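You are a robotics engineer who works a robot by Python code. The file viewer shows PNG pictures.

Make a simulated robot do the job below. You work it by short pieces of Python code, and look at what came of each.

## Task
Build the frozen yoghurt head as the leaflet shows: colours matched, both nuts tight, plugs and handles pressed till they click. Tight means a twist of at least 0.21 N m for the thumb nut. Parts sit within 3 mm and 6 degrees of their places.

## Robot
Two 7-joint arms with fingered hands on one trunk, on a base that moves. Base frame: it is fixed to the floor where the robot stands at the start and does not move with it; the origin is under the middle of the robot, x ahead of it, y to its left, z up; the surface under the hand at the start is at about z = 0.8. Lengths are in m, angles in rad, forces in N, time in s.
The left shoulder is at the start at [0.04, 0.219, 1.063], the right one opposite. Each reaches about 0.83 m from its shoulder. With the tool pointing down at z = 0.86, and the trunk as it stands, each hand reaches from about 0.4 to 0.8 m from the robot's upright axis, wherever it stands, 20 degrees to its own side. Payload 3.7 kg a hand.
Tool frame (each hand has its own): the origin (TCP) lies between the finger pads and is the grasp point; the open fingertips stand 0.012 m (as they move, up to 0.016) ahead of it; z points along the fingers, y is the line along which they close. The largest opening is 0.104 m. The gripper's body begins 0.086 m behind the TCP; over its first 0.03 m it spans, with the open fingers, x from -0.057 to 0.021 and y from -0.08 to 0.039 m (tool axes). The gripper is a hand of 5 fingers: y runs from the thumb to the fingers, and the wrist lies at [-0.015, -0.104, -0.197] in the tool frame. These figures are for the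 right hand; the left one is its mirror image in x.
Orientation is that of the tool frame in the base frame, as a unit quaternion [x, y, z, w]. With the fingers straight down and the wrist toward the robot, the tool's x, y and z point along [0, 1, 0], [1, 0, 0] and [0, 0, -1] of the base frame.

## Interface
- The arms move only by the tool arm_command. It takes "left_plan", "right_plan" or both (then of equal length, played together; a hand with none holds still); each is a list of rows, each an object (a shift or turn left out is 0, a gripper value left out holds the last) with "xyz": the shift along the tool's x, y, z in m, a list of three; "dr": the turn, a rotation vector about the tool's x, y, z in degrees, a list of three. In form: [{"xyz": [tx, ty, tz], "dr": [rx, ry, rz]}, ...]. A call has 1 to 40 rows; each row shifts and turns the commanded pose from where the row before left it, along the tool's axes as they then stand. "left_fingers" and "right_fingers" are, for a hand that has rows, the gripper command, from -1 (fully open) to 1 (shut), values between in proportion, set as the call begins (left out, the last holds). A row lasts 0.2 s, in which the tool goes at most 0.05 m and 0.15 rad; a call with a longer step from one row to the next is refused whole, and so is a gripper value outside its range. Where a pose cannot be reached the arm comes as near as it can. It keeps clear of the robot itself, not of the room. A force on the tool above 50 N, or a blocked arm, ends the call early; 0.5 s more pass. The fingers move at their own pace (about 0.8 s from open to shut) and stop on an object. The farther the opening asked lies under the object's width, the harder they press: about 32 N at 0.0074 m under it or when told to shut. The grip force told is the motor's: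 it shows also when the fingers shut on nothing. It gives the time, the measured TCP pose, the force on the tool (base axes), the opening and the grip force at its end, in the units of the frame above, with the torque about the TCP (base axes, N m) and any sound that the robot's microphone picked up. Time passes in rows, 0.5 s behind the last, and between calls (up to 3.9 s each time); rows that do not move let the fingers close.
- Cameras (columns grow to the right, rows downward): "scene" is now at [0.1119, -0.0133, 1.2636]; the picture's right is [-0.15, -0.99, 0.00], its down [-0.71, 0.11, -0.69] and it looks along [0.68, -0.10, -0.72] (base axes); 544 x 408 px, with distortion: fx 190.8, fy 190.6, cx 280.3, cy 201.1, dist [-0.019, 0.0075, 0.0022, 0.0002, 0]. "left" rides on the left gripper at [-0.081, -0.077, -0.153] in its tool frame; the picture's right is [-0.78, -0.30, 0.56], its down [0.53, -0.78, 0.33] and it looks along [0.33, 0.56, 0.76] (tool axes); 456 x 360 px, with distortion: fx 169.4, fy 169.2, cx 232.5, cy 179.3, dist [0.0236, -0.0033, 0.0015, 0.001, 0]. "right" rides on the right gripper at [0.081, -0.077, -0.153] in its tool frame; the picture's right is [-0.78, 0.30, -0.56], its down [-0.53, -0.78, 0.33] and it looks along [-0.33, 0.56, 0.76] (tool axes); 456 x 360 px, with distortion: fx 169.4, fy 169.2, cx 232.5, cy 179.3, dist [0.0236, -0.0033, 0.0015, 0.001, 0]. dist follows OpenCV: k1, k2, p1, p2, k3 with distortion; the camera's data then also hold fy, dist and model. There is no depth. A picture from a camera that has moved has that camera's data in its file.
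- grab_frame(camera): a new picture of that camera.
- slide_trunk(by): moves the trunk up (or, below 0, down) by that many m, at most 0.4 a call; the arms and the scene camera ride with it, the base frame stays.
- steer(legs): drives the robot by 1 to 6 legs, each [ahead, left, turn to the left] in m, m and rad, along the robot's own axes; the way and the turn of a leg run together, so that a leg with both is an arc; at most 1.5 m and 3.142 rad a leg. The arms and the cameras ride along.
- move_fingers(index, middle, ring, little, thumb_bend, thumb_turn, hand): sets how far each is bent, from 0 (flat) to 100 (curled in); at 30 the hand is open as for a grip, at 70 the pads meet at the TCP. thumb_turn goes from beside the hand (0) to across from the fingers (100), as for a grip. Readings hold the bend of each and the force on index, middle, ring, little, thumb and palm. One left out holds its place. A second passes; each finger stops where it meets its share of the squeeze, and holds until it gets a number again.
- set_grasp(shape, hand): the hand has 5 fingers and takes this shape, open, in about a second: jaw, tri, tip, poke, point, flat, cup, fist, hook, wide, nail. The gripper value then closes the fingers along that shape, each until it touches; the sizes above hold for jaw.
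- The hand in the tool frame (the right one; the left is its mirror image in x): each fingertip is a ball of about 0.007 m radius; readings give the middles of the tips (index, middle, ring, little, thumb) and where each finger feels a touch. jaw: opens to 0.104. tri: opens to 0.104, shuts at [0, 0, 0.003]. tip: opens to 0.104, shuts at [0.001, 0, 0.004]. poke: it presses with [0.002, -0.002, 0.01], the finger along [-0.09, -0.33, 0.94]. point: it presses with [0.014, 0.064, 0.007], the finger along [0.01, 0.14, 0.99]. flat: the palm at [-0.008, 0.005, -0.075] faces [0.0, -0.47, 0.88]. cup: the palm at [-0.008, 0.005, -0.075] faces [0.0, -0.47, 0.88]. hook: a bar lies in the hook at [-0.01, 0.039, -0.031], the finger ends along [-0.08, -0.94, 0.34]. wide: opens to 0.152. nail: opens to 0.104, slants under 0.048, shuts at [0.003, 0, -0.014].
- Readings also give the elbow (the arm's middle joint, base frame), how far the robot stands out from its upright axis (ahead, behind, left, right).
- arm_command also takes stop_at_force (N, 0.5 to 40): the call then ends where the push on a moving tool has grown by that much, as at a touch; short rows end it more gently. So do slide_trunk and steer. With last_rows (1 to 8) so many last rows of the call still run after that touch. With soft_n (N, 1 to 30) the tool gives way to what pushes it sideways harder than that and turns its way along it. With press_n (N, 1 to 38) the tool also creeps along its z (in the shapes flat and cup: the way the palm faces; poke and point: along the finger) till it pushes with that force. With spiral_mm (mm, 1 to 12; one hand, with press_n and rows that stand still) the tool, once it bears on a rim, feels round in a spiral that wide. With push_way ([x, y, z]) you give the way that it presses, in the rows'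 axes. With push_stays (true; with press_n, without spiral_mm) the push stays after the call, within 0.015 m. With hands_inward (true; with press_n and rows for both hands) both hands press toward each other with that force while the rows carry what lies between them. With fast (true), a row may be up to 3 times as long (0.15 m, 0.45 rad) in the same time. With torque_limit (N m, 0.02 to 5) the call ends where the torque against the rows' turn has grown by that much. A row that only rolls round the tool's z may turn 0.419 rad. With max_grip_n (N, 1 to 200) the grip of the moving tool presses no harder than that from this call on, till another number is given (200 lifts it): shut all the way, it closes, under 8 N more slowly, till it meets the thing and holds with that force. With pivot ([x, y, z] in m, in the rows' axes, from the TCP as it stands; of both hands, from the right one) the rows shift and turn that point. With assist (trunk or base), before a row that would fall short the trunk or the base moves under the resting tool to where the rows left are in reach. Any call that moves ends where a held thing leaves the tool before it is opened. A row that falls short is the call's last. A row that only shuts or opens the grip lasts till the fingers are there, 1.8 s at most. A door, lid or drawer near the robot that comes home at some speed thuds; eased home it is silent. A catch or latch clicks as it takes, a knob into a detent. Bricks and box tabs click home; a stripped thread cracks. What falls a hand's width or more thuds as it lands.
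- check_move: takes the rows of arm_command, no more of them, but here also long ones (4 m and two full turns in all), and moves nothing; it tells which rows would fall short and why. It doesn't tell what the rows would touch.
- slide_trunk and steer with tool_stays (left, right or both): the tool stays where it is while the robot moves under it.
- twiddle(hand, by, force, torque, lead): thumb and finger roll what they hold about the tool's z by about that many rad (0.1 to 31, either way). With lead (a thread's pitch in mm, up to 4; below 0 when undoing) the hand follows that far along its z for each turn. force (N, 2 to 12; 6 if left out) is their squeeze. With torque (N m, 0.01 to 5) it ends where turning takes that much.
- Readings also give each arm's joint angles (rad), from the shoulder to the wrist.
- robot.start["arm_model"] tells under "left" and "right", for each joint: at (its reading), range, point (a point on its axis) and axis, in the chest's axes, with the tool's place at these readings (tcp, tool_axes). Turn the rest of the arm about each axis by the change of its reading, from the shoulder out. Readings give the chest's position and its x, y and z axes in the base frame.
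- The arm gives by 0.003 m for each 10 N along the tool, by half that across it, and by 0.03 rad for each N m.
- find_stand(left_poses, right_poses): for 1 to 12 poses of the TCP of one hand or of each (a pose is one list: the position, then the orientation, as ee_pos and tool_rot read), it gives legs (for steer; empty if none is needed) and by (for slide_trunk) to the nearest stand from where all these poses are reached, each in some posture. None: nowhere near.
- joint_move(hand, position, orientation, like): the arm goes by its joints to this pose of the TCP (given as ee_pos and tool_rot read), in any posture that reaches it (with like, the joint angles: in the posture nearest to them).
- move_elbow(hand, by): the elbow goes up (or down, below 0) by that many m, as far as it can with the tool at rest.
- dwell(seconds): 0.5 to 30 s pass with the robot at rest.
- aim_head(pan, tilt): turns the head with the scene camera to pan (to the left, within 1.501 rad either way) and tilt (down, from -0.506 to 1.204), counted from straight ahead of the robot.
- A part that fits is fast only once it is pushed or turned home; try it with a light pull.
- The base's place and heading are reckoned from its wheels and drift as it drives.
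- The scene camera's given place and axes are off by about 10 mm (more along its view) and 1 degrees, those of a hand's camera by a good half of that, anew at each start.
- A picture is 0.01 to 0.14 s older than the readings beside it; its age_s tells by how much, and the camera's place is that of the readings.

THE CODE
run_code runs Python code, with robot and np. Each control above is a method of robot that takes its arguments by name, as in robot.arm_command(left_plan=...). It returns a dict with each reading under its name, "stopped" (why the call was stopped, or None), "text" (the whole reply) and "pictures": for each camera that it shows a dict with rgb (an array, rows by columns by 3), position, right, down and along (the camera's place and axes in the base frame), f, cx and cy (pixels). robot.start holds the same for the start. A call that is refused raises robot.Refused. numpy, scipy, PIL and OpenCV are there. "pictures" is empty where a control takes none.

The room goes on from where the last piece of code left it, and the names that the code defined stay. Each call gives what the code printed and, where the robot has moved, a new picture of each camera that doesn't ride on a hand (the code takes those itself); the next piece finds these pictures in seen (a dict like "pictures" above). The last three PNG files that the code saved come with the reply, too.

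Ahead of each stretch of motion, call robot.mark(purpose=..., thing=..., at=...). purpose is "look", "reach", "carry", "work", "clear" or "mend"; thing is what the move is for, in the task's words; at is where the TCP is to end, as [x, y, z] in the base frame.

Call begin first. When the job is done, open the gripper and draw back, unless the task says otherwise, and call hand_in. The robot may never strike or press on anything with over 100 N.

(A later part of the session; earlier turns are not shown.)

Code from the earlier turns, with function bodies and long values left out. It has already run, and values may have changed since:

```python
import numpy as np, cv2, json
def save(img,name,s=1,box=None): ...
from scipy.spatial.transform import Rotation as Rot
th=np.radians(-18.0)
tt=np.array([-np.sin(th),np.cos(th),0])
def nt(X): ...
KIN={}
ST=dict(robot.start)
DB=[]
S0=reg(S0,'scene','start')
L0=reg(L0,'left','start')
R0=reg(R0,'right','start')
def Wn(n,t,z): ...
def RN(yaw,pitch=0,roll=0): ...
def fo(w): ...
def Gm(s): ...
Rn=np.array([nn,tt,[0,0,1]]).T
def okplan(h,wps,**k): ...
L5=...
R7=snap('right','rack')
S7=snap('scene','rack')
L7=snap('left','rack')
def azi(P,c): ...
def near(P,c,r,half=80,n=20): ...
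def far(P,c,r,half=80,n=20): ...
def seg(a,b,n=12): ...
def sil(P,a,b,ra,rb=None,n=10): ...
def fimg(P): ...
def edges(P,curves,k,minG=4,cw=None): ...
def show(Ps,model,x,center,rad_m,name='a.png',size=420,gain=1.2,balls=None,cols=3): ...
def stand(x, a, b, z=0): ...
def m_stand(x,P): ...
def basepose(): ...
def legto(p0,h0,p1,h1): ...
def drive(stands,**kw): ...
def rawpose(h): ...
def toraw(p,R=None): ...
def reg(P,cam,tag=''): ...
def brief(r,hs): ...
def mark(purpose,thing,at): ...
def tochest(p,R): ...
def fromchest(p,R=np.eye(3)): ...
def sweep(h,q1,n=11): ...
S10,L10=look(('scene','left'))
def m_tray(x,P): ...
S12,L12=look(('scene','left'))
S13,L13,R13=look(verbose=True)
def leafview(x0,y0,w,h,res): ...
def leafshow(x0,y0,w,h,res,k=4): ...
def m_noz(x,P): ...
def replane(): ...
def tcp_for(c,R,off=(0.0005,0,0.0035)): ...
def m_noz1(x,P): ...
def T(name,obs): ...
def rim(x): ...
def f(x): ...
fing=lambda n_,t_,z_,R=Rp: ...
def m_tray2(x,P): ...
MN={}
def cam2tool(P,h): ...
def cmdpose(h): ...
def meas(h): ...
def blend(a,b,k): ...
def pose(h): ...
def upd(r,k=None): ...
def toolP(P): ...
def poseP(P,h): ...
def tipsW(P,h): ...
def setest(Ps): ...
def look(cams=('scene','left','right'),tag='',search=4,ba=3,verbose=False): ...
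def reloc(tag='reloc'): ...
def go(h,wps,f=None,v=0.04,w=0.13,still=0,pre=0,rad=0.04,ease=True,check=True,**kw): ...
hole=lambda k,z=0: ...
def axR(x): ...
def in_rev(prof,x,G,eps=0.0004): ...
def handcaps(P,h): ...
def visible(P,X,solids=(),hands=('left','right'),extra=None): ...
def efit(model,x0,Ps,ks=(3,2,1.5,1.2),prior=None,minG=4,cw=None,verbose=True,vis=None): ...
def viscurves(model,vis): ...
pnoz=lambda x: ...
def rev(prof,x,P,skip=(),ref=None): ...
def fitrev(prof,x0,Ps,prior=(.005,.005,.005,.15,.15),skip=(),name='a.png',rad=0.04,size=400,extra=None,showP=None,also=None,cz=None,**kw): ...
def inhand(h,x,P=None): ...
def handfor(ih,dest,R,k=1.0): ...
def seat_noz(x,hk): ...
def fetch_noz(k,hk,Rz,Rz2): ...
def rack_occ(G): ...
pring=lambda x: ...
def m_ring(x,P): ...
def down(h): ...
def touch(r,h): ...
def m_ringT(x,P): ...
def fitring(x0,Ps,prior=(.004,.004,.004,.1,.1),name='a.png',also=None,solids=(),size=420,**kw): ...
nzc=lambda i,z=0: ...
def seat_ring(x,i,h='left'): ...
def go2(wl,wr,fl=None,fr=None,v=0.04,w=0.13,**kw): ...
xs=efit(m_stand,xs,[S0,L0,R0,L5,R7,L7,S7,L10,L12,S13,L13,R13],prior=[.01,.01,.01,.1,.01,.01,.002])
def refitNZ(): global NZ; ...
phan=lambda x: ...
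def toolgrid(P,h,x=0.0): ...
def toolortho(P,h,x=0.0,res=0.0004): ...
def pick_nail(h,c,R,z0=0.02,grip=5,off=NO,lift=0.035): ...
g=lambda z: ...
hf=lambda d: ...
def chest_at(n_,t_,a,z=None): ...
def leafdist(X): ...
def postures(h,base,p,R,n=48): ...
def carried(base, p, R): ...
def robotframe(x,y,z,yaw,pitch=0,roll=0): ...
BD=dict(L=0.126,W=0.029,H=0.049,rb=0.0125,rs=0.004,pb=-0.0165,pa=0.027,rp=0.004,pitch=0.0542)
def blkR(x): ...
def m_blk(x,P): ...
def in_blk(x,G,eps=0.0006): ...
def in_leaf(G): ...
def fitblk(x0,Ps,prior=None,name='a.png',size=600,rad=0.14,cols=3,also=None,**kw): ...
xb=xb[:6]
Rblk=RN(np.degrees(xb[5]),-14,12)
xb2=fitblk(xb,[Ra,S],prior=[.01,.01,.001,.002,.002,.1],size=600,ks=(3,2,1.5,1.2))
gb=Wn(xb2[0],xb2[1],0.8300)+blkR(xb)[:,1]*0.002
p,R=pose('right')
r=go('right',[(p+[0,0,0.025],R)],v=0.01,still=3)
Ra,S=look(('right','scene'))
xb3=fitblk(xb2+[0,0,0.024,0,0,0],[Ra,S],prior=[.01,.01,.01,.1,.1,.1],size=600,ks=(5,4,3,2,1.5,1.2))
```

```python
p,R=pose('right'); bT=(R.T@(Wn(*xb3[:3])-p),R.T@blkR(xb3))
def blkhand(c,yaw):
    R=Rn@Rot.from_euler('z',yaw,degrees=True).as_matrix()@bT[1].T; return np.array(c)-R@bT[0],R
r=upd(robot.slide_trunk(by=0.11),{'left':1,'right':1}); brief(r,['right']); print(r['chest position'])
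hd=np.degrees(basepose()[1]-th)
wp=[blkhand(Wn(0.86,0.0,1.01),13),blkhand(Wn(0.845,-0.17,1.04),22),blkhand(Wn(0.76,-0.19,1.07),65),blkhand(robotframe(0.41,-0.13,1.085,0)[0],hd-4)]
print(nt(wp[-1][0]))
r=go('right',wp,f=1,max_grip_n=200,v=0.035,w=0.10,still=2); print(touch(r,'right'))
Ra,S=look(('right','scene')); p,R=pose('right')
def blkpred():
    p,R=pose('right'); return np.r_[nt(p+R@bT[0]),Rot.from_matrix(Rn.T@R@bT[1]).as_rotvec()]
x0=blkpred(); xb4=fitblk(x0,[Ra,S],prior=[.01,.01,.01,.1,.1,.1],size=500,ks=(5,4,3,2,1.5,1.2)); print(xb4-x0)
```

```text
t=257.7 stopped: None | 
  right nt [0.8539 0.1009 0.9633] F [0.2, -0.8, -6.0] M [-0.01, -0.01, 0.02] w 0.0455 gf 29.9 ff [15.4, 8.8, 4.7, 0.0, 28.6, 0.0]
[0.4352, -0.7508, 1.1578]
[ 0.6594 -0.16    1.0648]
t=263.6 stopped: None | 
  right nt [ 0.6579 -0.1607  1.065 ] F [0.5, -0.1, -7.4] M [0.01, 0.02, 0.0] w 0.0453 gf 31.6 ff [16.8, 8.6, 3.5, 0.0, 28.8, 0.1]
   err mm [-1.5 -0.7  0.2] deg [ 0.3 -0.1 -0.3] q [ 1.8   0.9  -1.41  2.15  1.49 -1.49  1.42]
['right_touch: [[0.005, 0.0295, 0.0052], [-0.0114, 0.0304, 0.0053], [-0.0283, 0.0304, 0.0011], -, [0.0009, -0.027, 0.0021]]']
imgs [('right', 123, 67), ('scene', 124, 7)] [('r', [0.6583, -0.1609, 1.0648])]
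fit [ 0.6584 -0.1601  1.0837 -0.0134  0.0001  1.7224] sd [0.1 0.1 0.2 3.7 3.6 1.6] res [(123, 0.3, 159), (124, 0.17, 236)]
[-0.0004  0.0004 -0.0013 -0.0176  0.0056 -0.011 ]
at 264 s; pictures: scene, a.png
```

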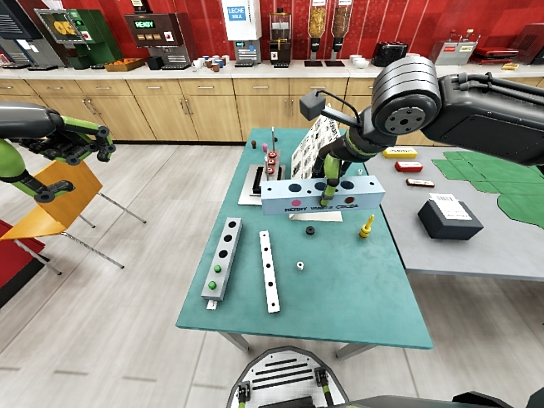

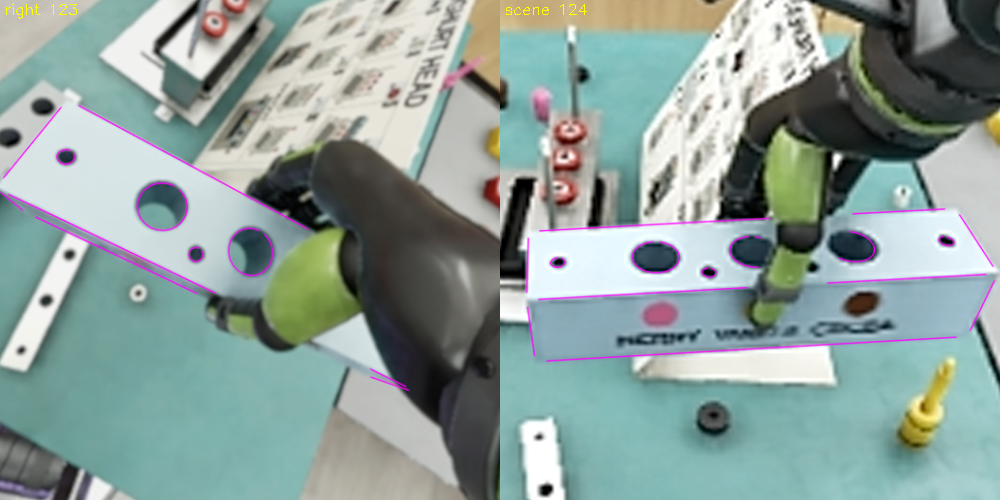

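```python
r=drive([(0.38,-0.75,80),(0.05,-0.66,55),(-0.04,-0.27,28),(0.06,0.13,5)]); print([l for l in r['text'].split('\n') if not l.startswith(('left_','right_'))][-1], touch(r,'right'))
Ps=reloc()
x0=blkpred(); xb4=fitblk(x0,[Ps[2],Ps[0]],prior=[.01,.01,.01,.1,.1,.1],size=500,ks=(5,4,3,2,1.5,1.2)); print(xb4-x0)
```

```text
legs [[-0.154  0.257 -0.412]
 [-0.043  0.342 -0.436]
 [ 0.193  0.355 -0.471]
 [ 0.211  0.358 -0.401]]
t=272.5 stopped: None | 
  left nt [0.3973 0.4155 1.1795] F [-0.2, 0.2, 0.3] M [0.0, 0.0, -0.02] w 0.044 gf 0.2 ff [0.0, 0.0, 0.1, 0.0, 0.1, 0.1]
  right nt [0.4611 0.0487 1.0648] F [-1.1, 0.6, -6.0] M [0.0, 0.01, 0.01] w 0.0447 gf 31.3 ff [16.0, 9.2, 3.8, 0.1, 28.9, 0.1]
base nt [0.0336 0.1341 0.    ] 6.6168680472662755
head pan, tilt: [-0.148, 0.805] ['right_touch: [[0.0063, 0.0305, 0.0053], [-0.0113, 0.0312, 0.0048], [-0.0267, 0.0298, 0.001], -, [0.0012, -0.027, 0.0024]]']
BA pts 240 obs 9934 median px 0.10 >1.5px 4
  scene [-3.2 -1.8 13.2] [ 0.24 -1.23  0.42] sd [0.4 0.5 0.4] [0.03 0.03 0.03]
  left [-0.9 -2.5 16.2] [-0.59  0.56 -0.13] sd [0.3 0.3 0.4] [0.03 0.03 0.03]
  right [ -0.8  -4.1 -13.3] [0.12 0.06 0.67] sd [0.3 0.3 0.4] [0.03 0.03 0.03]
  stop 4 [ 0.0037  0.0119 -0.0304] sd [0.0005 0.0007 0.0008]
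  stop 5 [ 0.019  -0.0022 -0.0543] sd [0.0004 0.0007 0.001 ]
imgs [125, 126, 127] [52, 129, 15] [49, 9, 125] drift [ 0.0153 -0.0142 -0.0237] base nt [0.0554 0.1245 0.    ] 5.2606442818067904
fit [ 0.4812  0.0296  1.0844 -0.0024  0.0234  0.0228] sd [0.1 0.1 0.2 2.2 3.5 1.4] res [(127, 0.32, 160), (125, 0.15, 229)]
[ 0.0006  0.0007 -0.0004  0.0001  0.0294  0.0074]
at 273 s; pictures: scene, a.png
```

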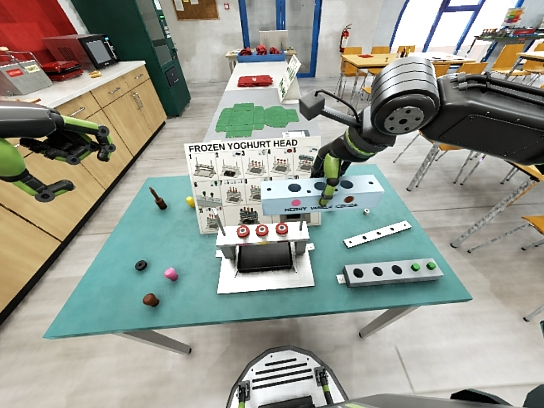

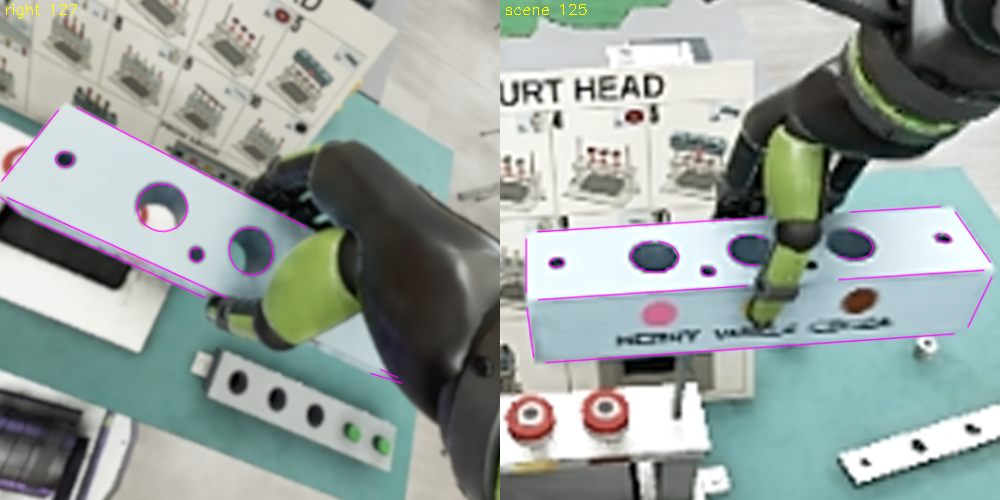

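```python
xs=efit(m_stand,xs,[S0,L0,R0,L5,R7,L7,S7,L10,L12,S13,L13,R13],prior=[.01,.01,.01,.1,.01,.01,.002])
p,R=pose('right'); bT=(R.T@(Wn(*xb4[:3])-p),R.T@blkR(xb4)); ya=np.degrees(xs[3])
print(okplan('right',[blkhand(hole(0,0.18),ya),blkhand(hole(0,0.166),ya),blkhand(hole(0,0.066),ya)]))
pobs=(Wn(0.445,0.40,0.99),RN(-45,15))
r=go2([pobs],[(*blkhand(hole(0,0.182)-tt*0.01,ya),0.008),blkhand(hole(0,0.170),ya)],v=0.03)
Ps=look(('right','scene','left'))
x0=blkpred(); xb5=fitblk(x0,Ps,prior=[.01,.01,.01,.1,.1,.1],size=470,ks=(3,2,1.5,1.2),also=lambda P:m_stand(xs,P),rad=0.16); print(xb5-x0)
show([L13,DB[81],DB[111],DB[123],DB[110],R7],None,None,hole(2,0.105),0.02,'b.png',size=220,cols=6)
```

```text
fit [0.5005 0.1663 0.8999 0.0235 0.0541 0.0122 0.0038] sd [0.1 0.1 0.1 0.9 0.  0.1 0.1] res [(0, 0.26, 148), (1, 0.23, 144), (2, 0.32, 142), (15, 0.23, 144), (18, 0.32, 130), (20, 0.22, 141), (19, 0.19, 148), (27, 0.29, 135), (31, 0.22, 126), (32, 0.16, 147), (33, 0.16, 135), (34, 0.35, 58)]
every row is in reach
t=275.2 stopped: None | 
  left nt [0.445  0.4006 0.991 ] F [-0.5, -0.3, 0.3] M [0.01, 0.01, 0.01] w 0.044 gf 0.1 ff [0.1, 0.0, 0.0, 0.1, 0.0, 0.0]
  right nt [0.4999 0.1665 1.0503] F [-0.5, 0.7, -7.4] M [0.03, 0.0, 0.04] w 0.0451 gf 31.7 ff [16.5, 9.8, 4.1, 0.0, 30.4, 0.0]
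  q [ 1.27  1.51 -1.26  2.2   1.79 -0.71 -0.29] [ 1.78  0.45 -1.47  1.92  1.35 -1.49  1.63]
imgs [('right', 128, 105), ('scene', 129, 47), ('left', 130, 78)] [('r', [0.4995, 0.1663, 1.0499]), ('l', [0.4441, 0.3997, 0.9914])]
fit [0.5008 0.1656 1.0692 0.0032 0.0101 0.0054] sd [0.1 0.1 0.1 1.1 2.5 1.3] res [(128, 0.27, 161), (129, 0.15, 237), (130, 0.13, 204)]
[ 0.0008 -0.0008 -0.0004  0.0016  0.0099 -0.0177]
at 275 s; pictures: scene, a.png, b.png
```

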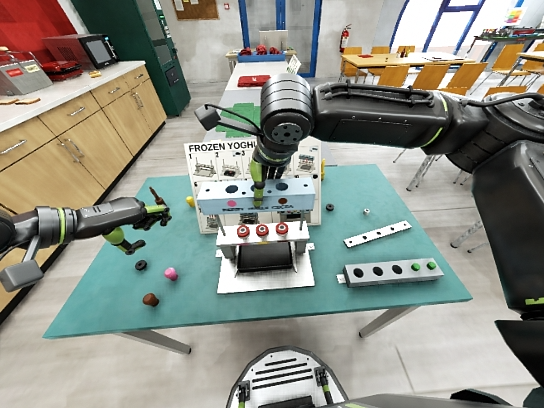

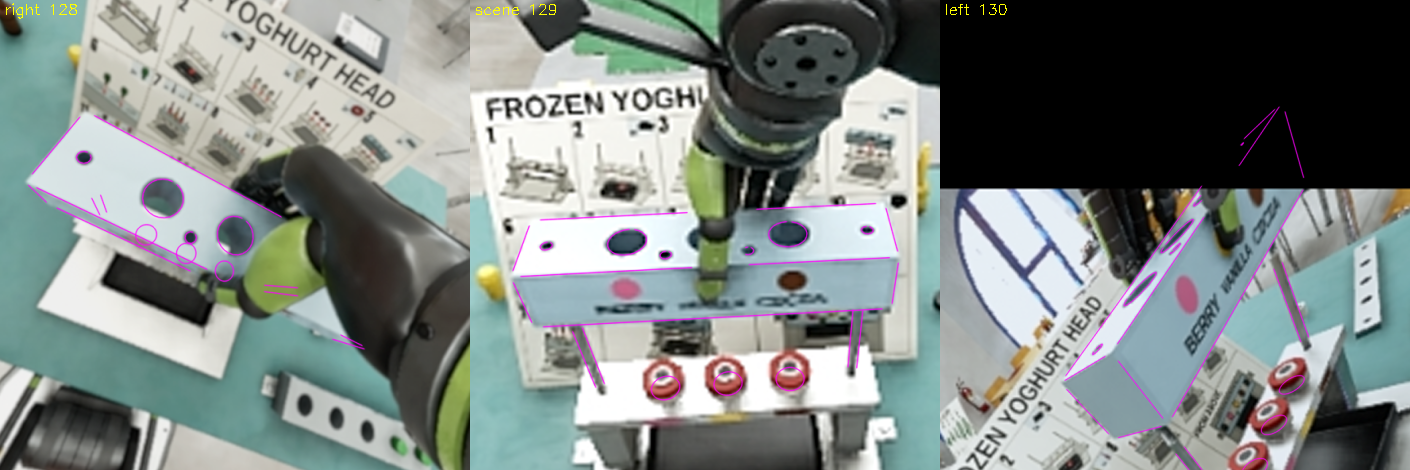

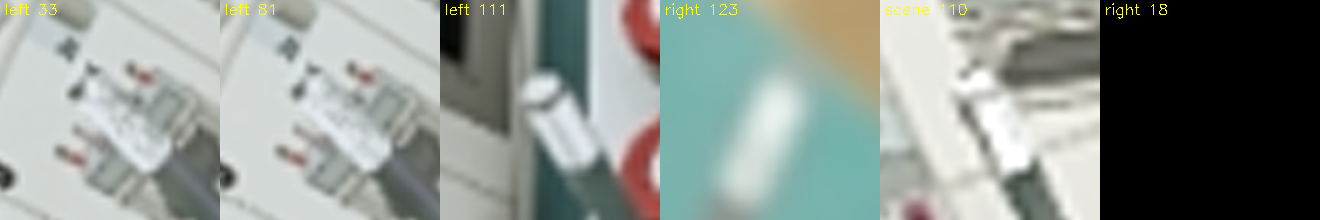

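```python
import inspect
print(xs, xb5)
print(pose('right'), pose('left'))
```

```text
[0.5005 0.1663 0.8999 0.0235 0.0541 0.0122 0.0038] [0.5008 0.1656 1.0692 0.0032 0.0101 0.0054]
(array([0.5265, 0.0038, 1.0499]), array([[ 0.3027,  0.946 , -0.1161],
       [ 0.9294, -0.266 ,  0.256 ],
       [ 0.2113, -0.1854, -0.9597]])) (array([0.5458, 0.2429, 0.9914]), array([[ 0.8895,  0.4416,  0.1173],
       [ 0.4569, -0.8601, -0.227 ],
       [ 0.0007,  0.2555, -0.9668]]))
at 275 s; pictures: none, as the robot has not moved
```

```python
Ps=look()
xb6=fitblk(xb5,Ps,also=lambda P:m_stand(xs,P),rad=0.16,size=640)
print(xb6)
p,R=pose('right'); bT=(R.T@(Wn(*xb6[:3])-p),R.T@blkR(xb6))
for k in(2,-2):
    hb=Wn(*xb6[:3])+blkR(xb6)@np.array([0,k*BD['pitch'],-BD['H']]); print(k,nt(hb),nt(hole(k,0.113)))
save(Ps[1]['rgb'],'b.png',3); save(Ps[2]['rgb'],'c.png',3)
```

```text
imgs [('scene', 131, 46), ('left', 132, 77), ('right', 133, 107)] [('l', [0.4438, 0.3994, 0.9915]), ('r', [0.4994, 0.1662, 1.0497])]
fit [0.5008 0.1655 1.0693 0.0033 0.01   0.0055] sd [0.1 0.1 0.1 1.1 2.5 1.2] res [(131, 0.15, 236), (132, 0.13, 205), (133, 0.26, 161)]
[0.5008 0.1655 1.0693 0.0033 0.01   0.0055]
2 [0.4997 0.2741 1.0201] [0.4979 0.2745 1.0129]
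-2 [0.5009 0.0573 1.0194] [0.503  0.0581 1.0129]
at 275 s; pictures: a.png, b.png, c.png
```

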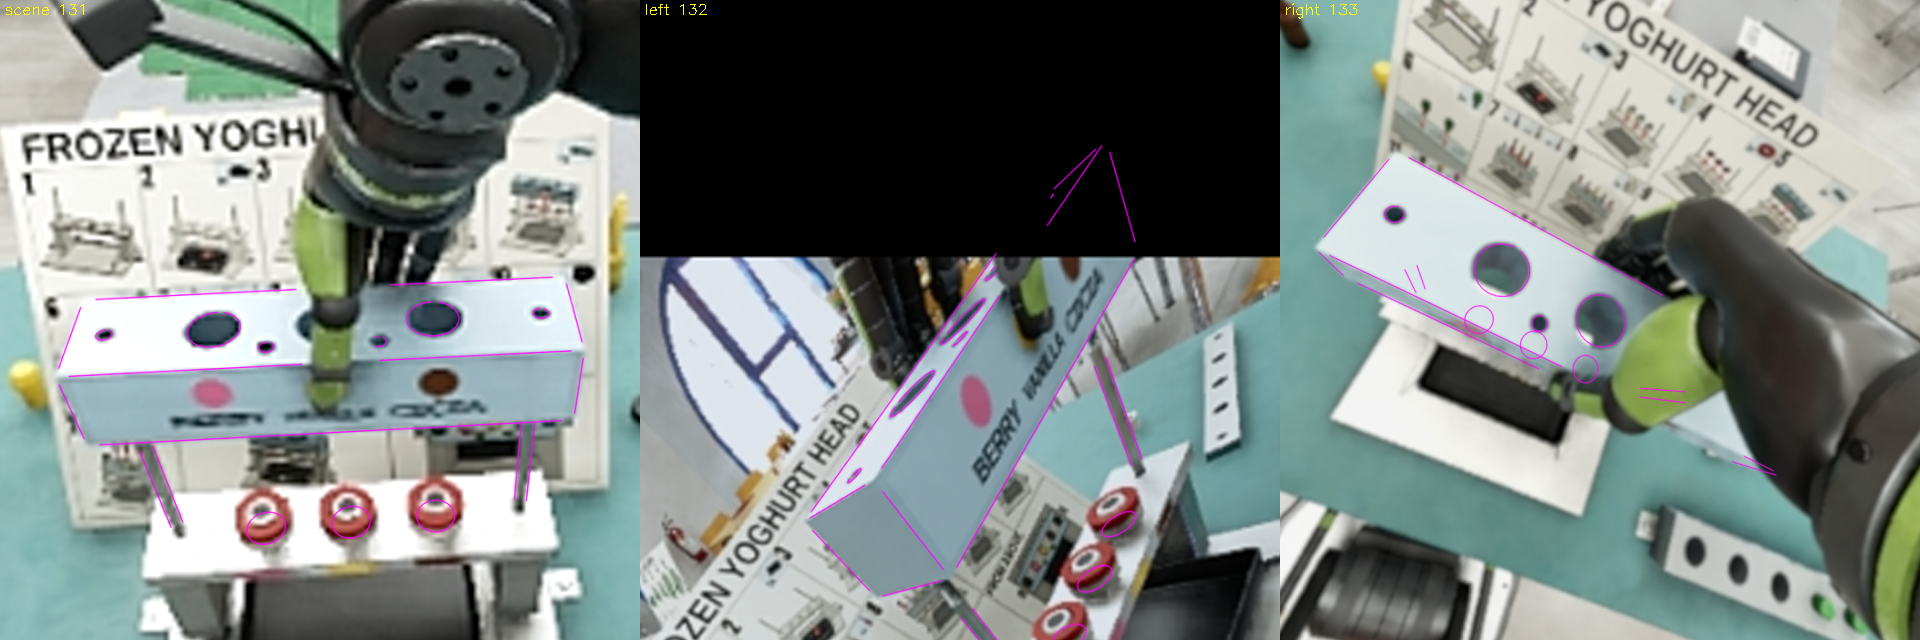

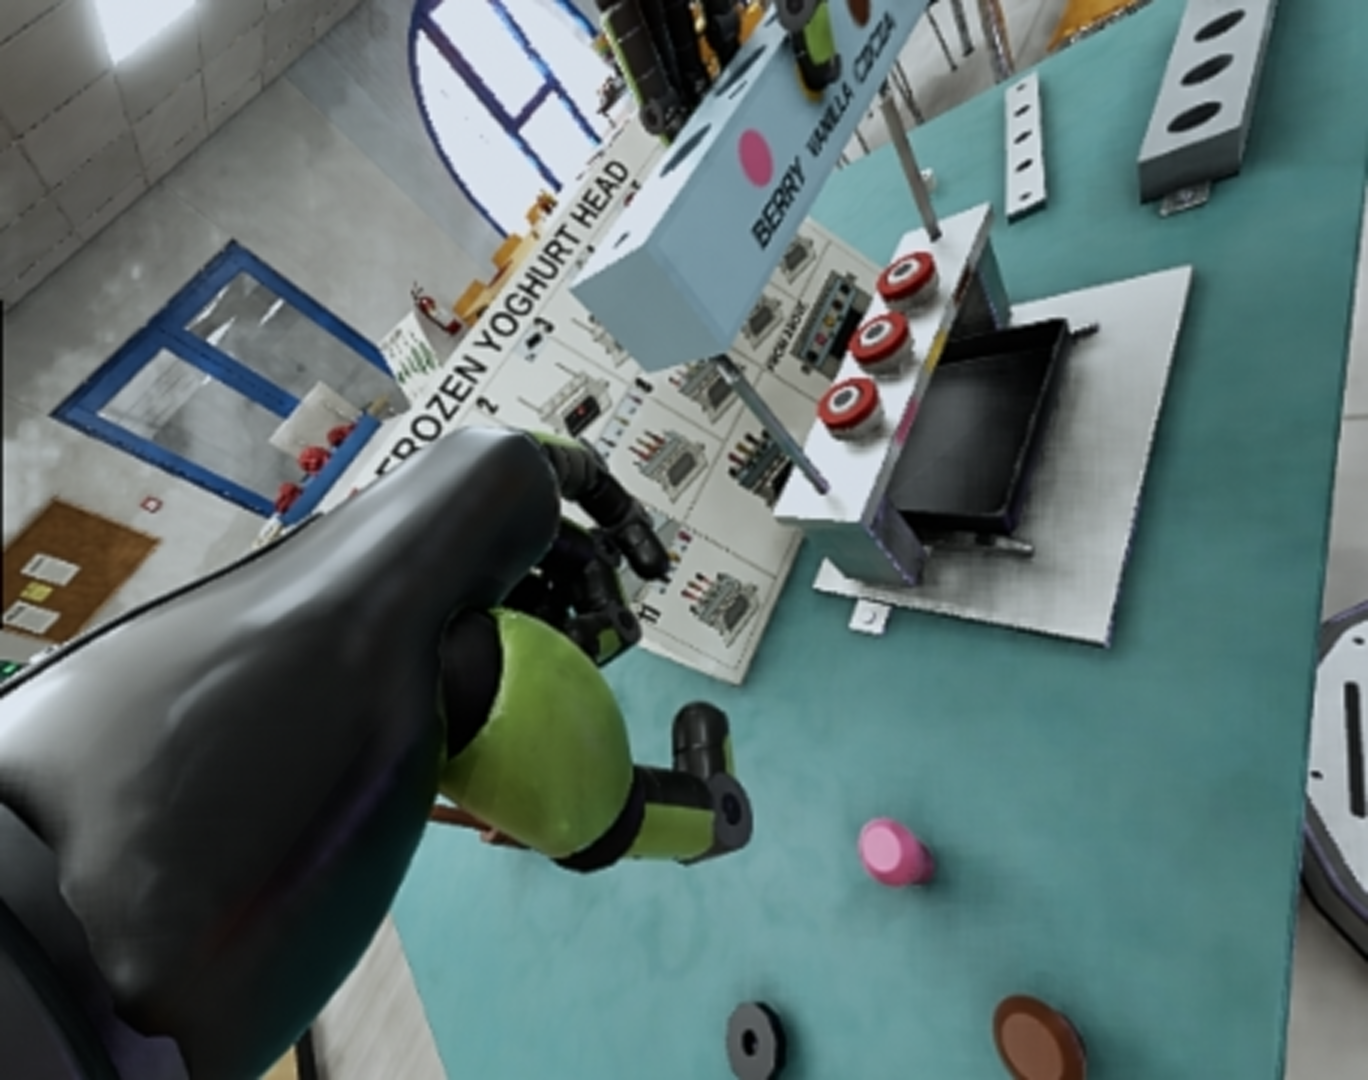

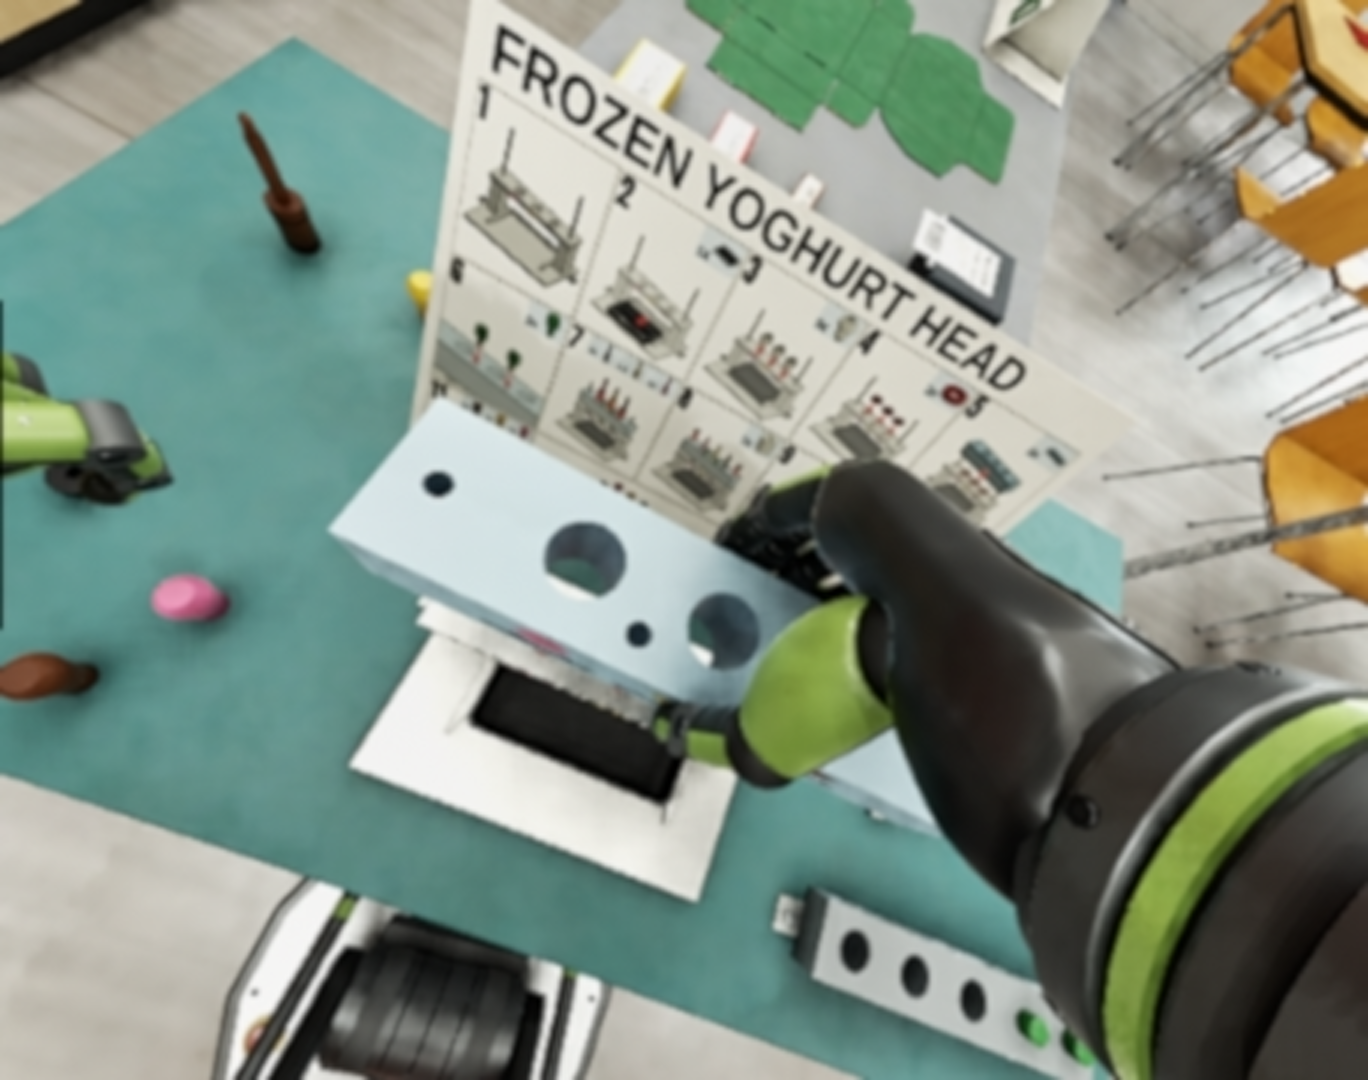

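```python
def m_studs(x,P):
    cs=[]
    for i in(0,1):
        a=Wn(x[2*i],x[2*i+1],0.905); b=Wn(x[2*i]+x[5+2*i],x[2*i+1]+x[6+2*i],0.995)
        cs+=sil(P,a,b,x[4],n=24)
    return cs
x0=np.r_[nt(hole(2))[:2],nt(hole(-2))[:2],0.0034,0,0,0,0]
vis=lambda x,P,X:visible(P,X,extra=lambda G:in_blk(xb6,G)|in_leaf(G))
for ids in ([131,132],[129,130,131,132],[122,124,125,126,129,130,131,132]):
    xx=efit(m_studs,x0,[DB[i] for i in ids],prior=[.004]*4+[.001]+[1e-5]*4,vis=vis); print(xx-x0)
show([DB[131],DB[132]],viscurves(m_studs,vis),xx,hole(2,0.08),0.05,'a.png',size=600)
show([DB[131],DB[132]],viscurves(m_studs,vis),xx,hole(-2,0.08),0.05,'b.png',size=600)
```

```text
(model, x0, Ps, ks=(3, 2, 1.5, 1.2), prior=None, minG=4, cw=None, verbose=True, vis=None)
fit [0.4979 0.2745 0.5031 0.0581 0.0038 0.     0.     0.     0.    ] sd [0.3 0.2 0.3 0.4 0.1 0.  0.  0.  0. ] res [(131, 0.15, 87), (132, 0.07, 96)]
[-0.     -0.      0.      0.0001  0.0004  0.      0.      0.      0.    ]
fit [0.4979 0.2745 0.5031 0.0582 0.0038 0.     0.     0.     0.    ] sd [0.2 0.1 0.2 0.3 0.1 0.  0.  0.  0. ] res [(129, 0.15, 86), (130, 0.08, 96), (131, 0.16, 87), (132, 0.07, 96)]
[-0.     -0.      0.      0.0001  0.0004  0.      0.      0.      0.    ]
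fit [0.4979 0.2744 0.5029 0.0583 0.0038 0.     0.     0.     0.    ] sd [0.2 0.1 0.2 0.2 0.1 0.  0.  0.  0. ] res [(122, 0.27, 66), (124, 0.23, 50), (125, 0.2, 87), (126, 0.2, 72), (129, 0.17, 87), (130, 0.12, 96), (131, 0.15, 87), (132, 0.11, 96)]
[-0.0001 -0.0001 -0.0001  0.0003  0.0004  0.      0.      0.      0.    ]
at 275 s; pictures: a.png, b.png
```

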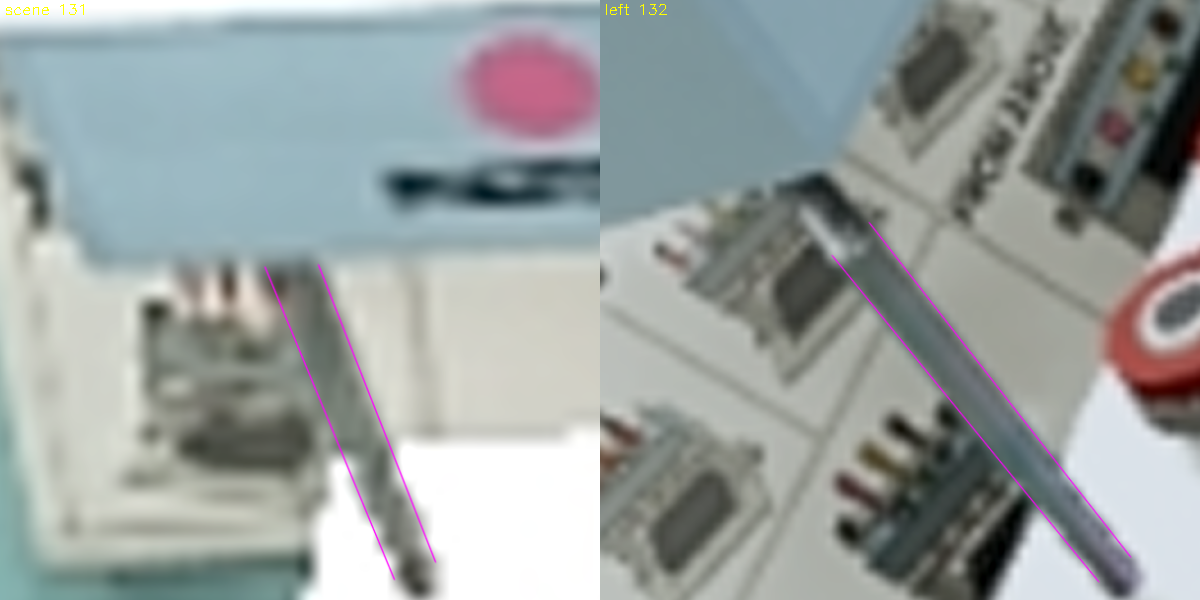

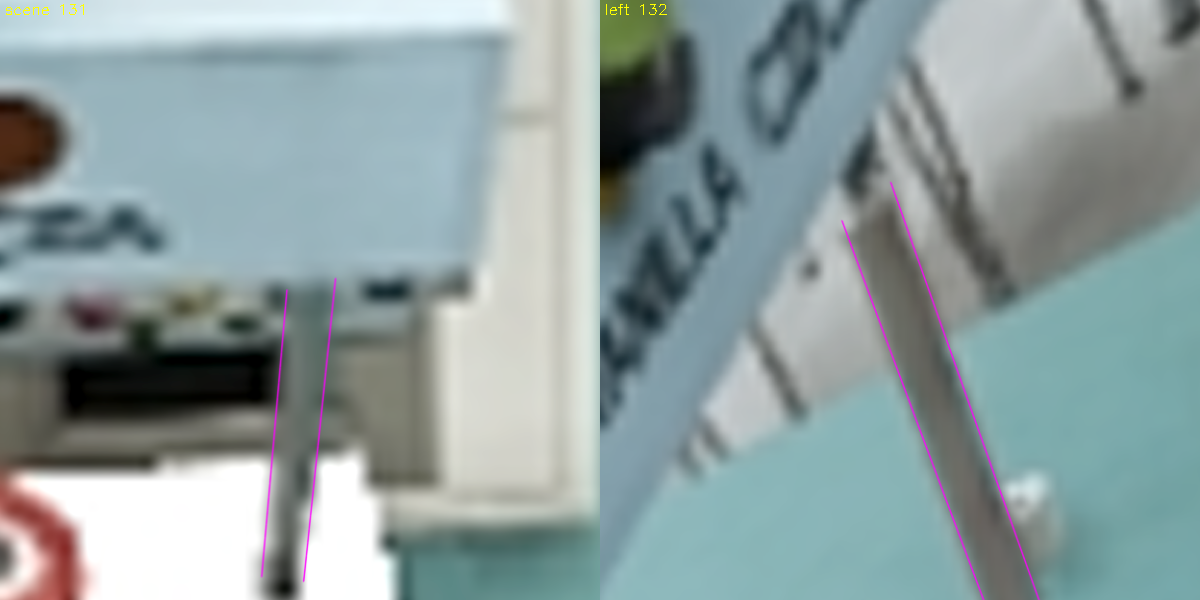

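```python
yawS=np.degrees(xs[3])
mark('carry','door block',blkhand(hole(0,0.066),yawS)[0])
r=go('right',[blkhand(hole(0,0.1665),yawS)],v=0.003,w=0.008,ease=False)
Ps=look(); xb7=fitblk(blkpred(),Ps,also=lambda P:m_stand(xs,P),rad=0.16,size=640)
def bhole(x):
    for k in(2,-2):
        hb=Wn(*x[:3])+blkR(x)@np.array([0,k*BD['pitch'],-BD['H']]); print(k,nt(hb),'minus stud mm',np.round((nt(hb)-nt(hole(k,0.113)))*1000,1))
bhole(xb7)
```

```text
t=276.3 stopped: None | 
  right nt [0.4994 0.1671 1.0474] F [-0.2, -0.1, -8.0] M [0.05, -0.02, -0.02] w 0.0451 gf 31.7 ff [16.4, 10.0, 4.1, 0.1, 30.4, 0.1]
   err mm [0.1 0.3 0.6] deg [0.1 0.3 0.1] q [ 1.77  0.45 -1.47  1.92  1.34 -1.48  1.61]
imgs [('scene', 134, 47), ('left', 135, 75), ('right', 136, 103)] [('l', [0.4438, 0.3992, 0.9917]), ('r', [0.4992, 0.1667, 1.0476])]
fit [0.5005 0.166  1.0669 0.0024 0.0053 0.0247] sd [0.1 0.1 0.1 1.1 2.5 1.3] res [(134, 0.16, 237), (135, 0.12, 213), (136, 0.25, 157)]
2 [0.4975 0.2745 1.0177] minus stud mm [-0.4 -0.   4.8]
-2 [0.5029 0.0578 1.0172] minus stud mm [-0.1 -0.3  4.3]
at 276 s; pictures: scene, a.png
```

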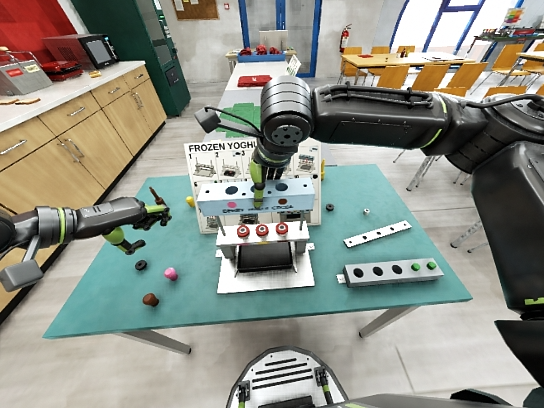

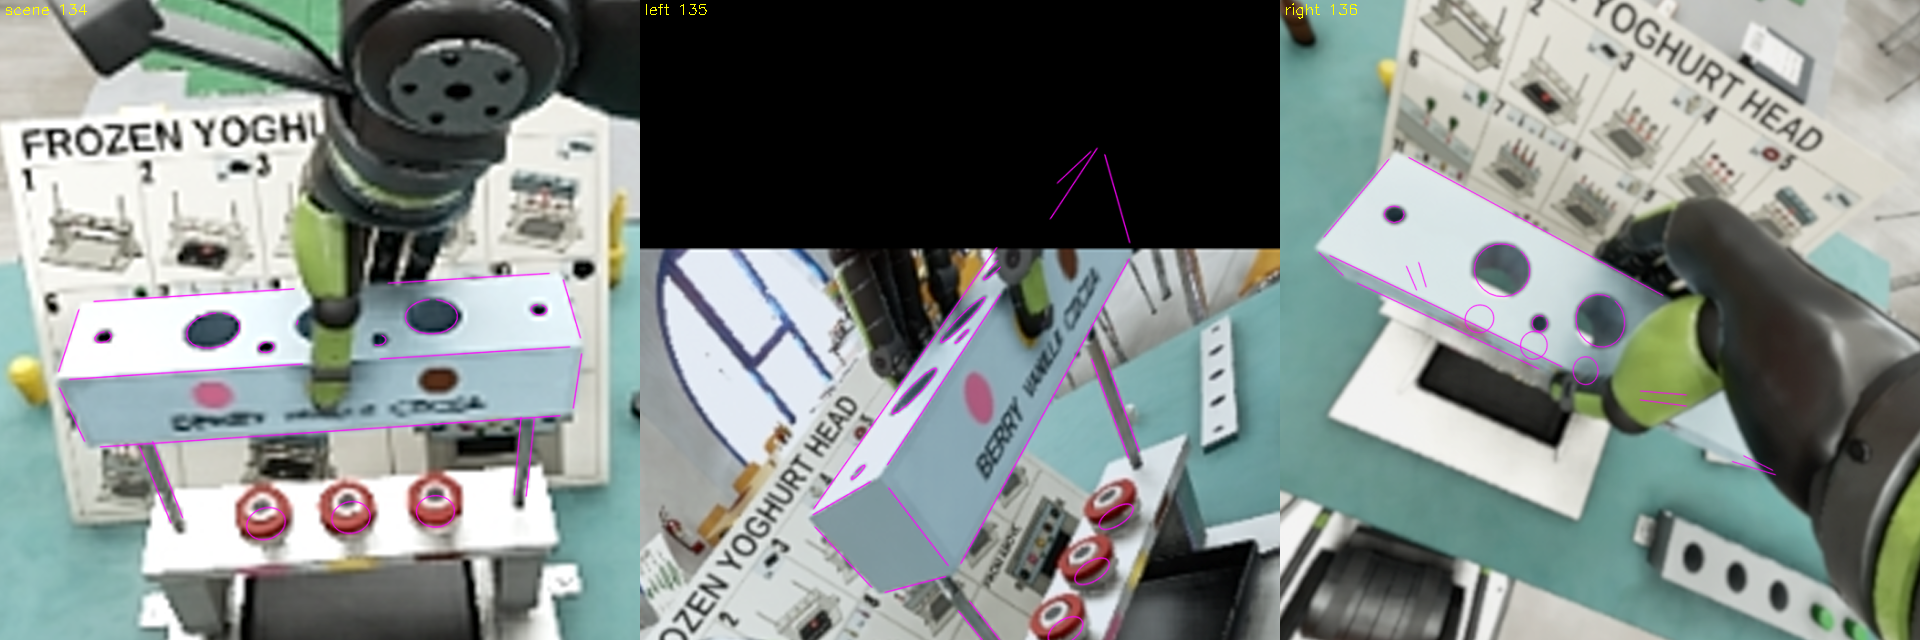

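```python
r=go('right',[blkhand(hole(0,0.145),yawS)],v=0.003,stop_at_force=4,ease=False)
print(blkpred())
if r['stopped'] is None:
    r=go('right',[blkhand(hole(0,0.063),yawS)],v=0.005,stop_at_force=5,ease=False)
    print(blkpred())
Ps=look(); xb8=fitblk(blkpred(),Ps,also=lambda P:m_stand(xs,P),rad=0.16,size=640); bhole(xb8)
```

```text
t=278.1 stopped: stopped in row 7 (right hand): the force on the tool changed by as much as was asked; the commanded pose now lies on the row's line, as far along as the tool got | 
  right nt [0.4988 0.1671 1.0349] F [-1.0, -1.4, -4.5] M [0.07, -0.02, -0.04] w 0.0443 gf 32.6 ff [17.1, 9.5, 4.5, 0.0, 31.3, 0.1]
   err mm [-0.5  0.2  9.6] deg [ 0.1 -0.1 -0.1] q [ 1.75  0.45 -1.5   1.94  1.31 -1.46  1.63]
[ 0.5     0.1665  1.0545  0.0019 -0.0011  0.0213]
imgs [('scene', 137, 49), ('left', 138, 73), ('right', 139, 106)] [('l', [0.4438, 0.3991, 0.9916]), ('r', [0.4988, 0.1665, 1.0346])]
fit [0.4995 0.1636 1.0542 0.0563 0.0009 0.0226] sd [0.1 0.1 0.1 2.1 3.6 1.6] res [(137, 0.25, 231), (138, 0.48, 173), (139, 0.47, 159)]
2 [0.4969 0.2745 1.0108] minus stud mm [-1.  0. -2.]
-2 [0.5018 0.0581 0.9986] minus stud mm [ -1.2   0.1 -14.2]
at 278 s; pictures: scene, a.png
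```

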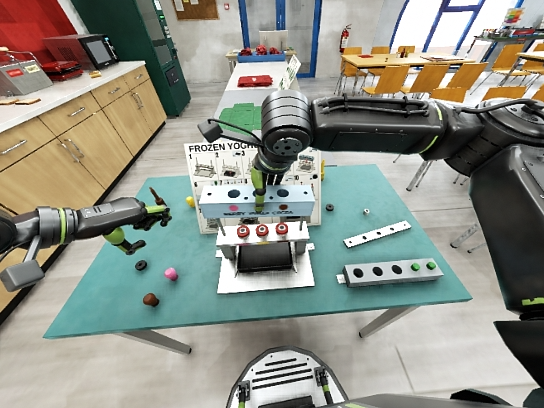

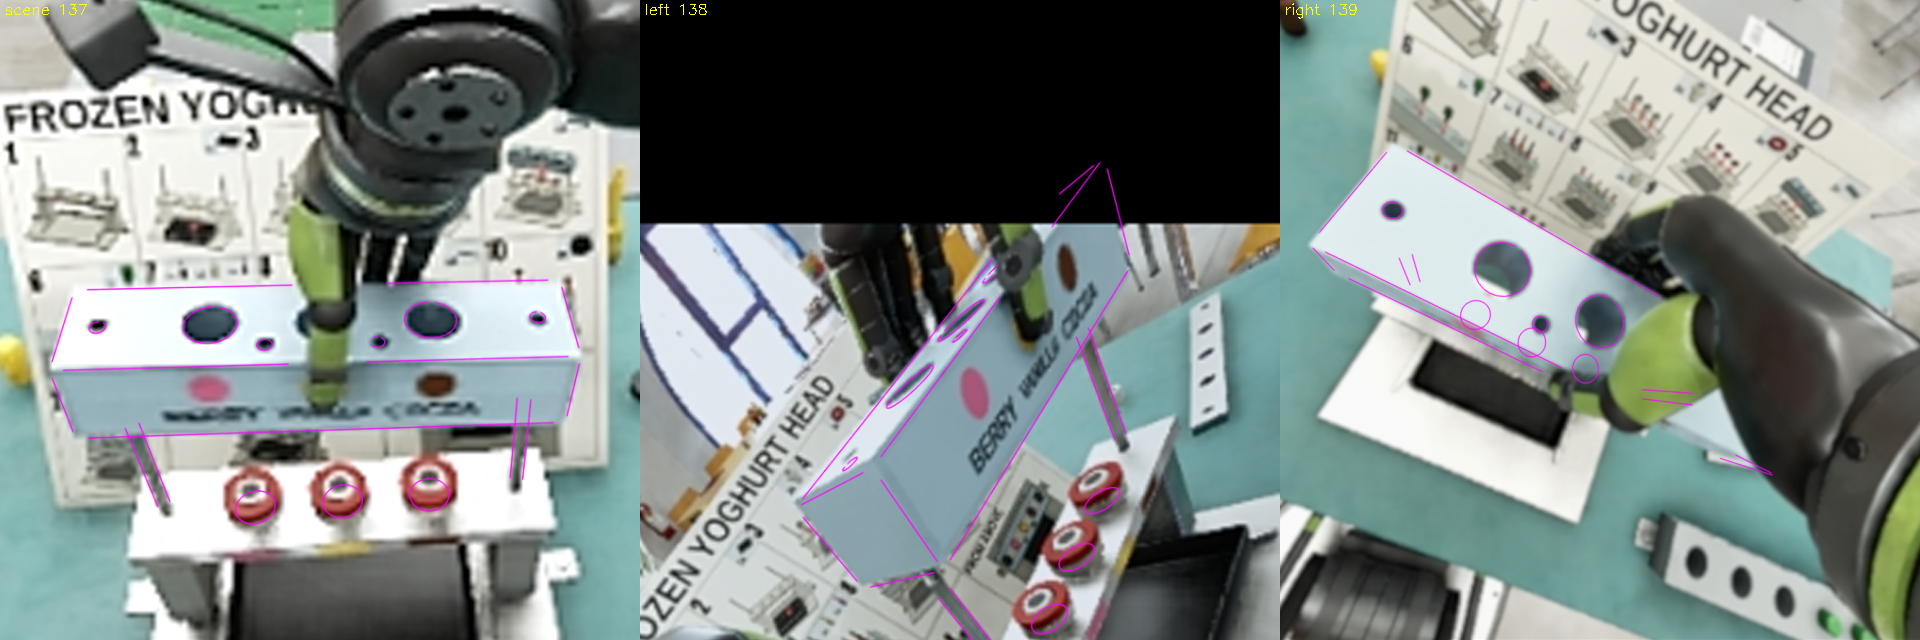

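```python
xb8=fitblk(xb8,Ps,prior=[.01]*3+[.3]*3,ks=(4,3,2,2,1.5,1.2),name=None); xb8=fitblk(xb8,Ps,prior=[.01]*3+[.3]*3,ks=(2,1.5,1.2,1.2),also=lambda P:m_stand(xs,P),rad=0.16,size=640); bhole(xb8)
vis=lambda x,P,X:visible(P,X,extra=lambda G:in_blk(xb8,G)|in_leaf(G))
xx=efit(m_studs,x0,Ps[:2],prior=[.004]*4+[.001]+[1e-5]*4,vis=vis); print(xx-x0)
print(ST['right_fingertips'],touch(ST,'right'))
```

```text
fit [ 0.4998  0.1629  1.0538  0.0815 -0.0015  0.0341] sd [0.1 0.1 0.1 1.1 2.5 1.1] res [(137, 0.14, 240), (138, 0.13, 213), (139, 0.23, 162)]
fit [ 0.4998  0.1629  1.0538  0.0816 -0.0016  0.0341] sd [0.1 0.1 0.1 1.1 2.5 1.1] res [(137, 0.15, 240), (138, 0.13, 213), (139, 0.23, 162)]
2 [0.4962 0.2749 1.0133] minus stud mm [-1.8  0.4  0.5]
-2 [0.5036 0.0589 0.9957] minus stud mm [  0.5   0.9 -17.2]
fit [ 0.4978  0.2744  0.503   0.0583  0.0038  0.      0.     -0.      0.    ] sd [0.3 0.2 0.3 0.5 0.1 0.  0.  0.  0. ] res [(137, 0.17, 71), (138, 0.09, 87)]
[-0.0001 -0.0001 -0.      0.0002  0.0004  0.      0.     -0.      0.    ]
[[0.0053, 0.0341, 0.0039], [-0.0112, 0.034, 0.0038], [-0.027, 0.034, 0.0005], [-0.0419, 0.0402, -0.0114], [-0.0015, -0.0317, 0.003]] ['right_touch: [[0.0053, 0.0304, 0.0046], [-0.011, 0.0295, 0.0037], [-0.0268, 0.03, 0.0008], -, [-0.0011, -0.027, 0.0021]]']
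at 278 s; pictures: a.png
```

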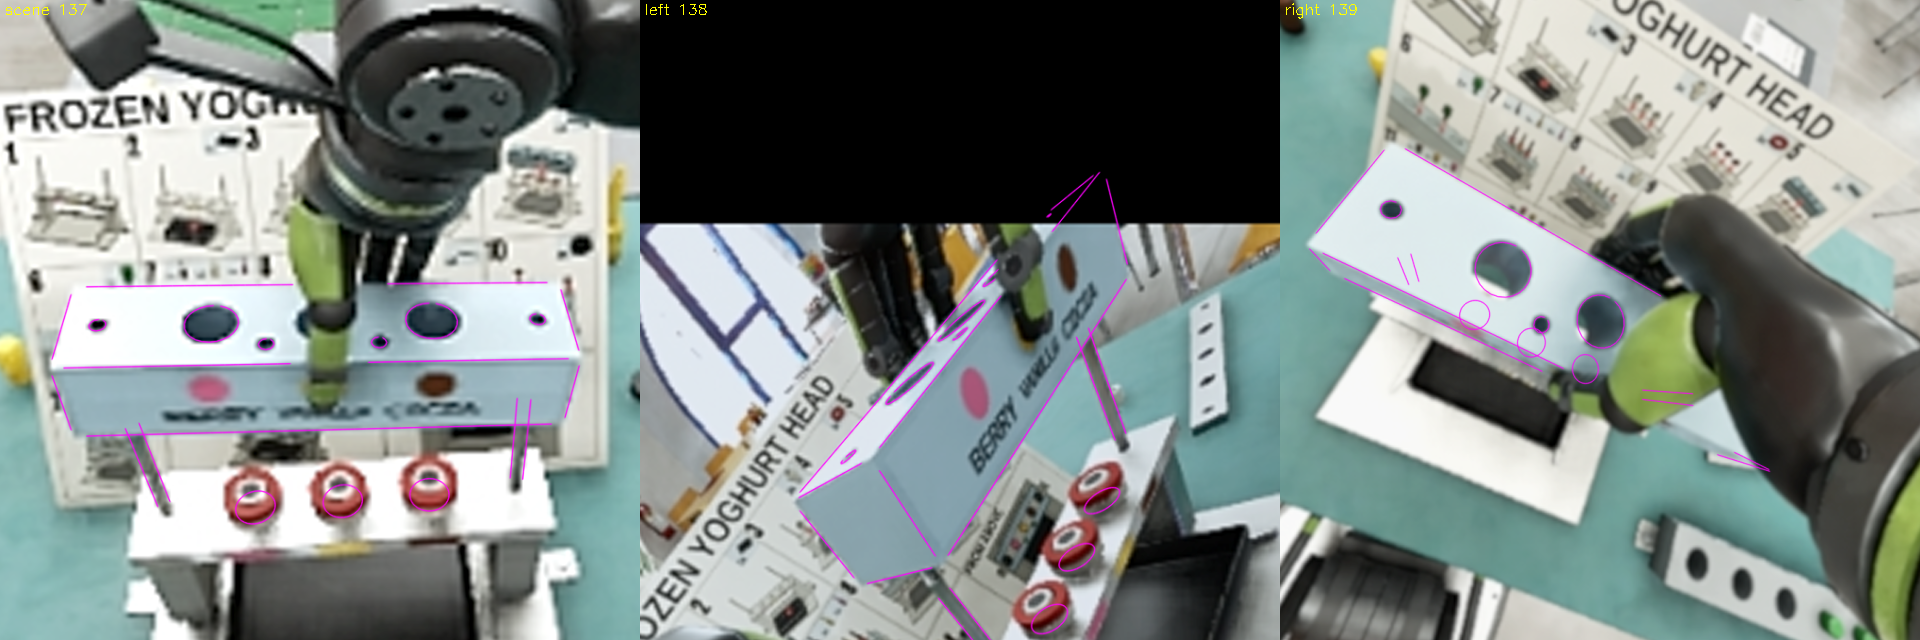

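```python
p,R=pose('right'); bT=(R.T@(Wn(*xb8[:3])-p),R.T@blkR(xb8))
piv=hole(-2,0.105)
def about(p,R,piv,rv):
    Q=Rot.from_rotvec(Rn@np.array(rv)).as_matrix(); return piv+Q@(p-piv),Q@R
mark('work','door block',p)
r=go('right',[about(p,R,piv,[0,0,-0.012])],v=0.001,w=0.004,ease=False,stop_at_force=6)
Ps=look(); xb9=fitblk(blkpred(),Ps,prior=[.01]*3+[.3]*3,ks=(4,3,2,2,1.5,1.2),also=lambda P:m_stand(xs,P),rad=0.16,size=640); bhole(xb9)
```

```text
t=280.1 stopped: None | 
  right nt [0.5008 0.1665 1.0338] F [-0.2, 0.5, -7.2] M [-0.01, -0.01, 0.11] w 0.0443 gf 32.0 ff [15.5, 9.0, 4.6, 0.1, 30.0, 0.1]
   err mm [ 0.7  0.  -0.8] deg [-0.2 -0.2  0.1] q [ 1.75  0.45 -1.5   1.94  1.3  -1.46  1.64]
imgs [('scene', 140, 50), ('left', 141, 70), ('right', 142, 106)] [('l', [0.4437, 0.3993, 0.9918]), ('r', [0.5005, 0.1664, 1.0333])]
fit [0.5016 0.1649 1.0523 0.041  0.0033 0.0193] sd [0.1 0.1 0.1 1.2 2.6 1.2] res [(140, 0.16, 238), (141, 0.13, 208), (142, 0.28, 161)]
2 [0.4994 0.2753 1.0073] minus stud mm [ 1.4  0.7 -5.5]
-2 [0.5035 0.0587 0.9984] minus stud mm [  0.5   0.6 -14.4]
at 280 s; pictures: scene, a.png
```

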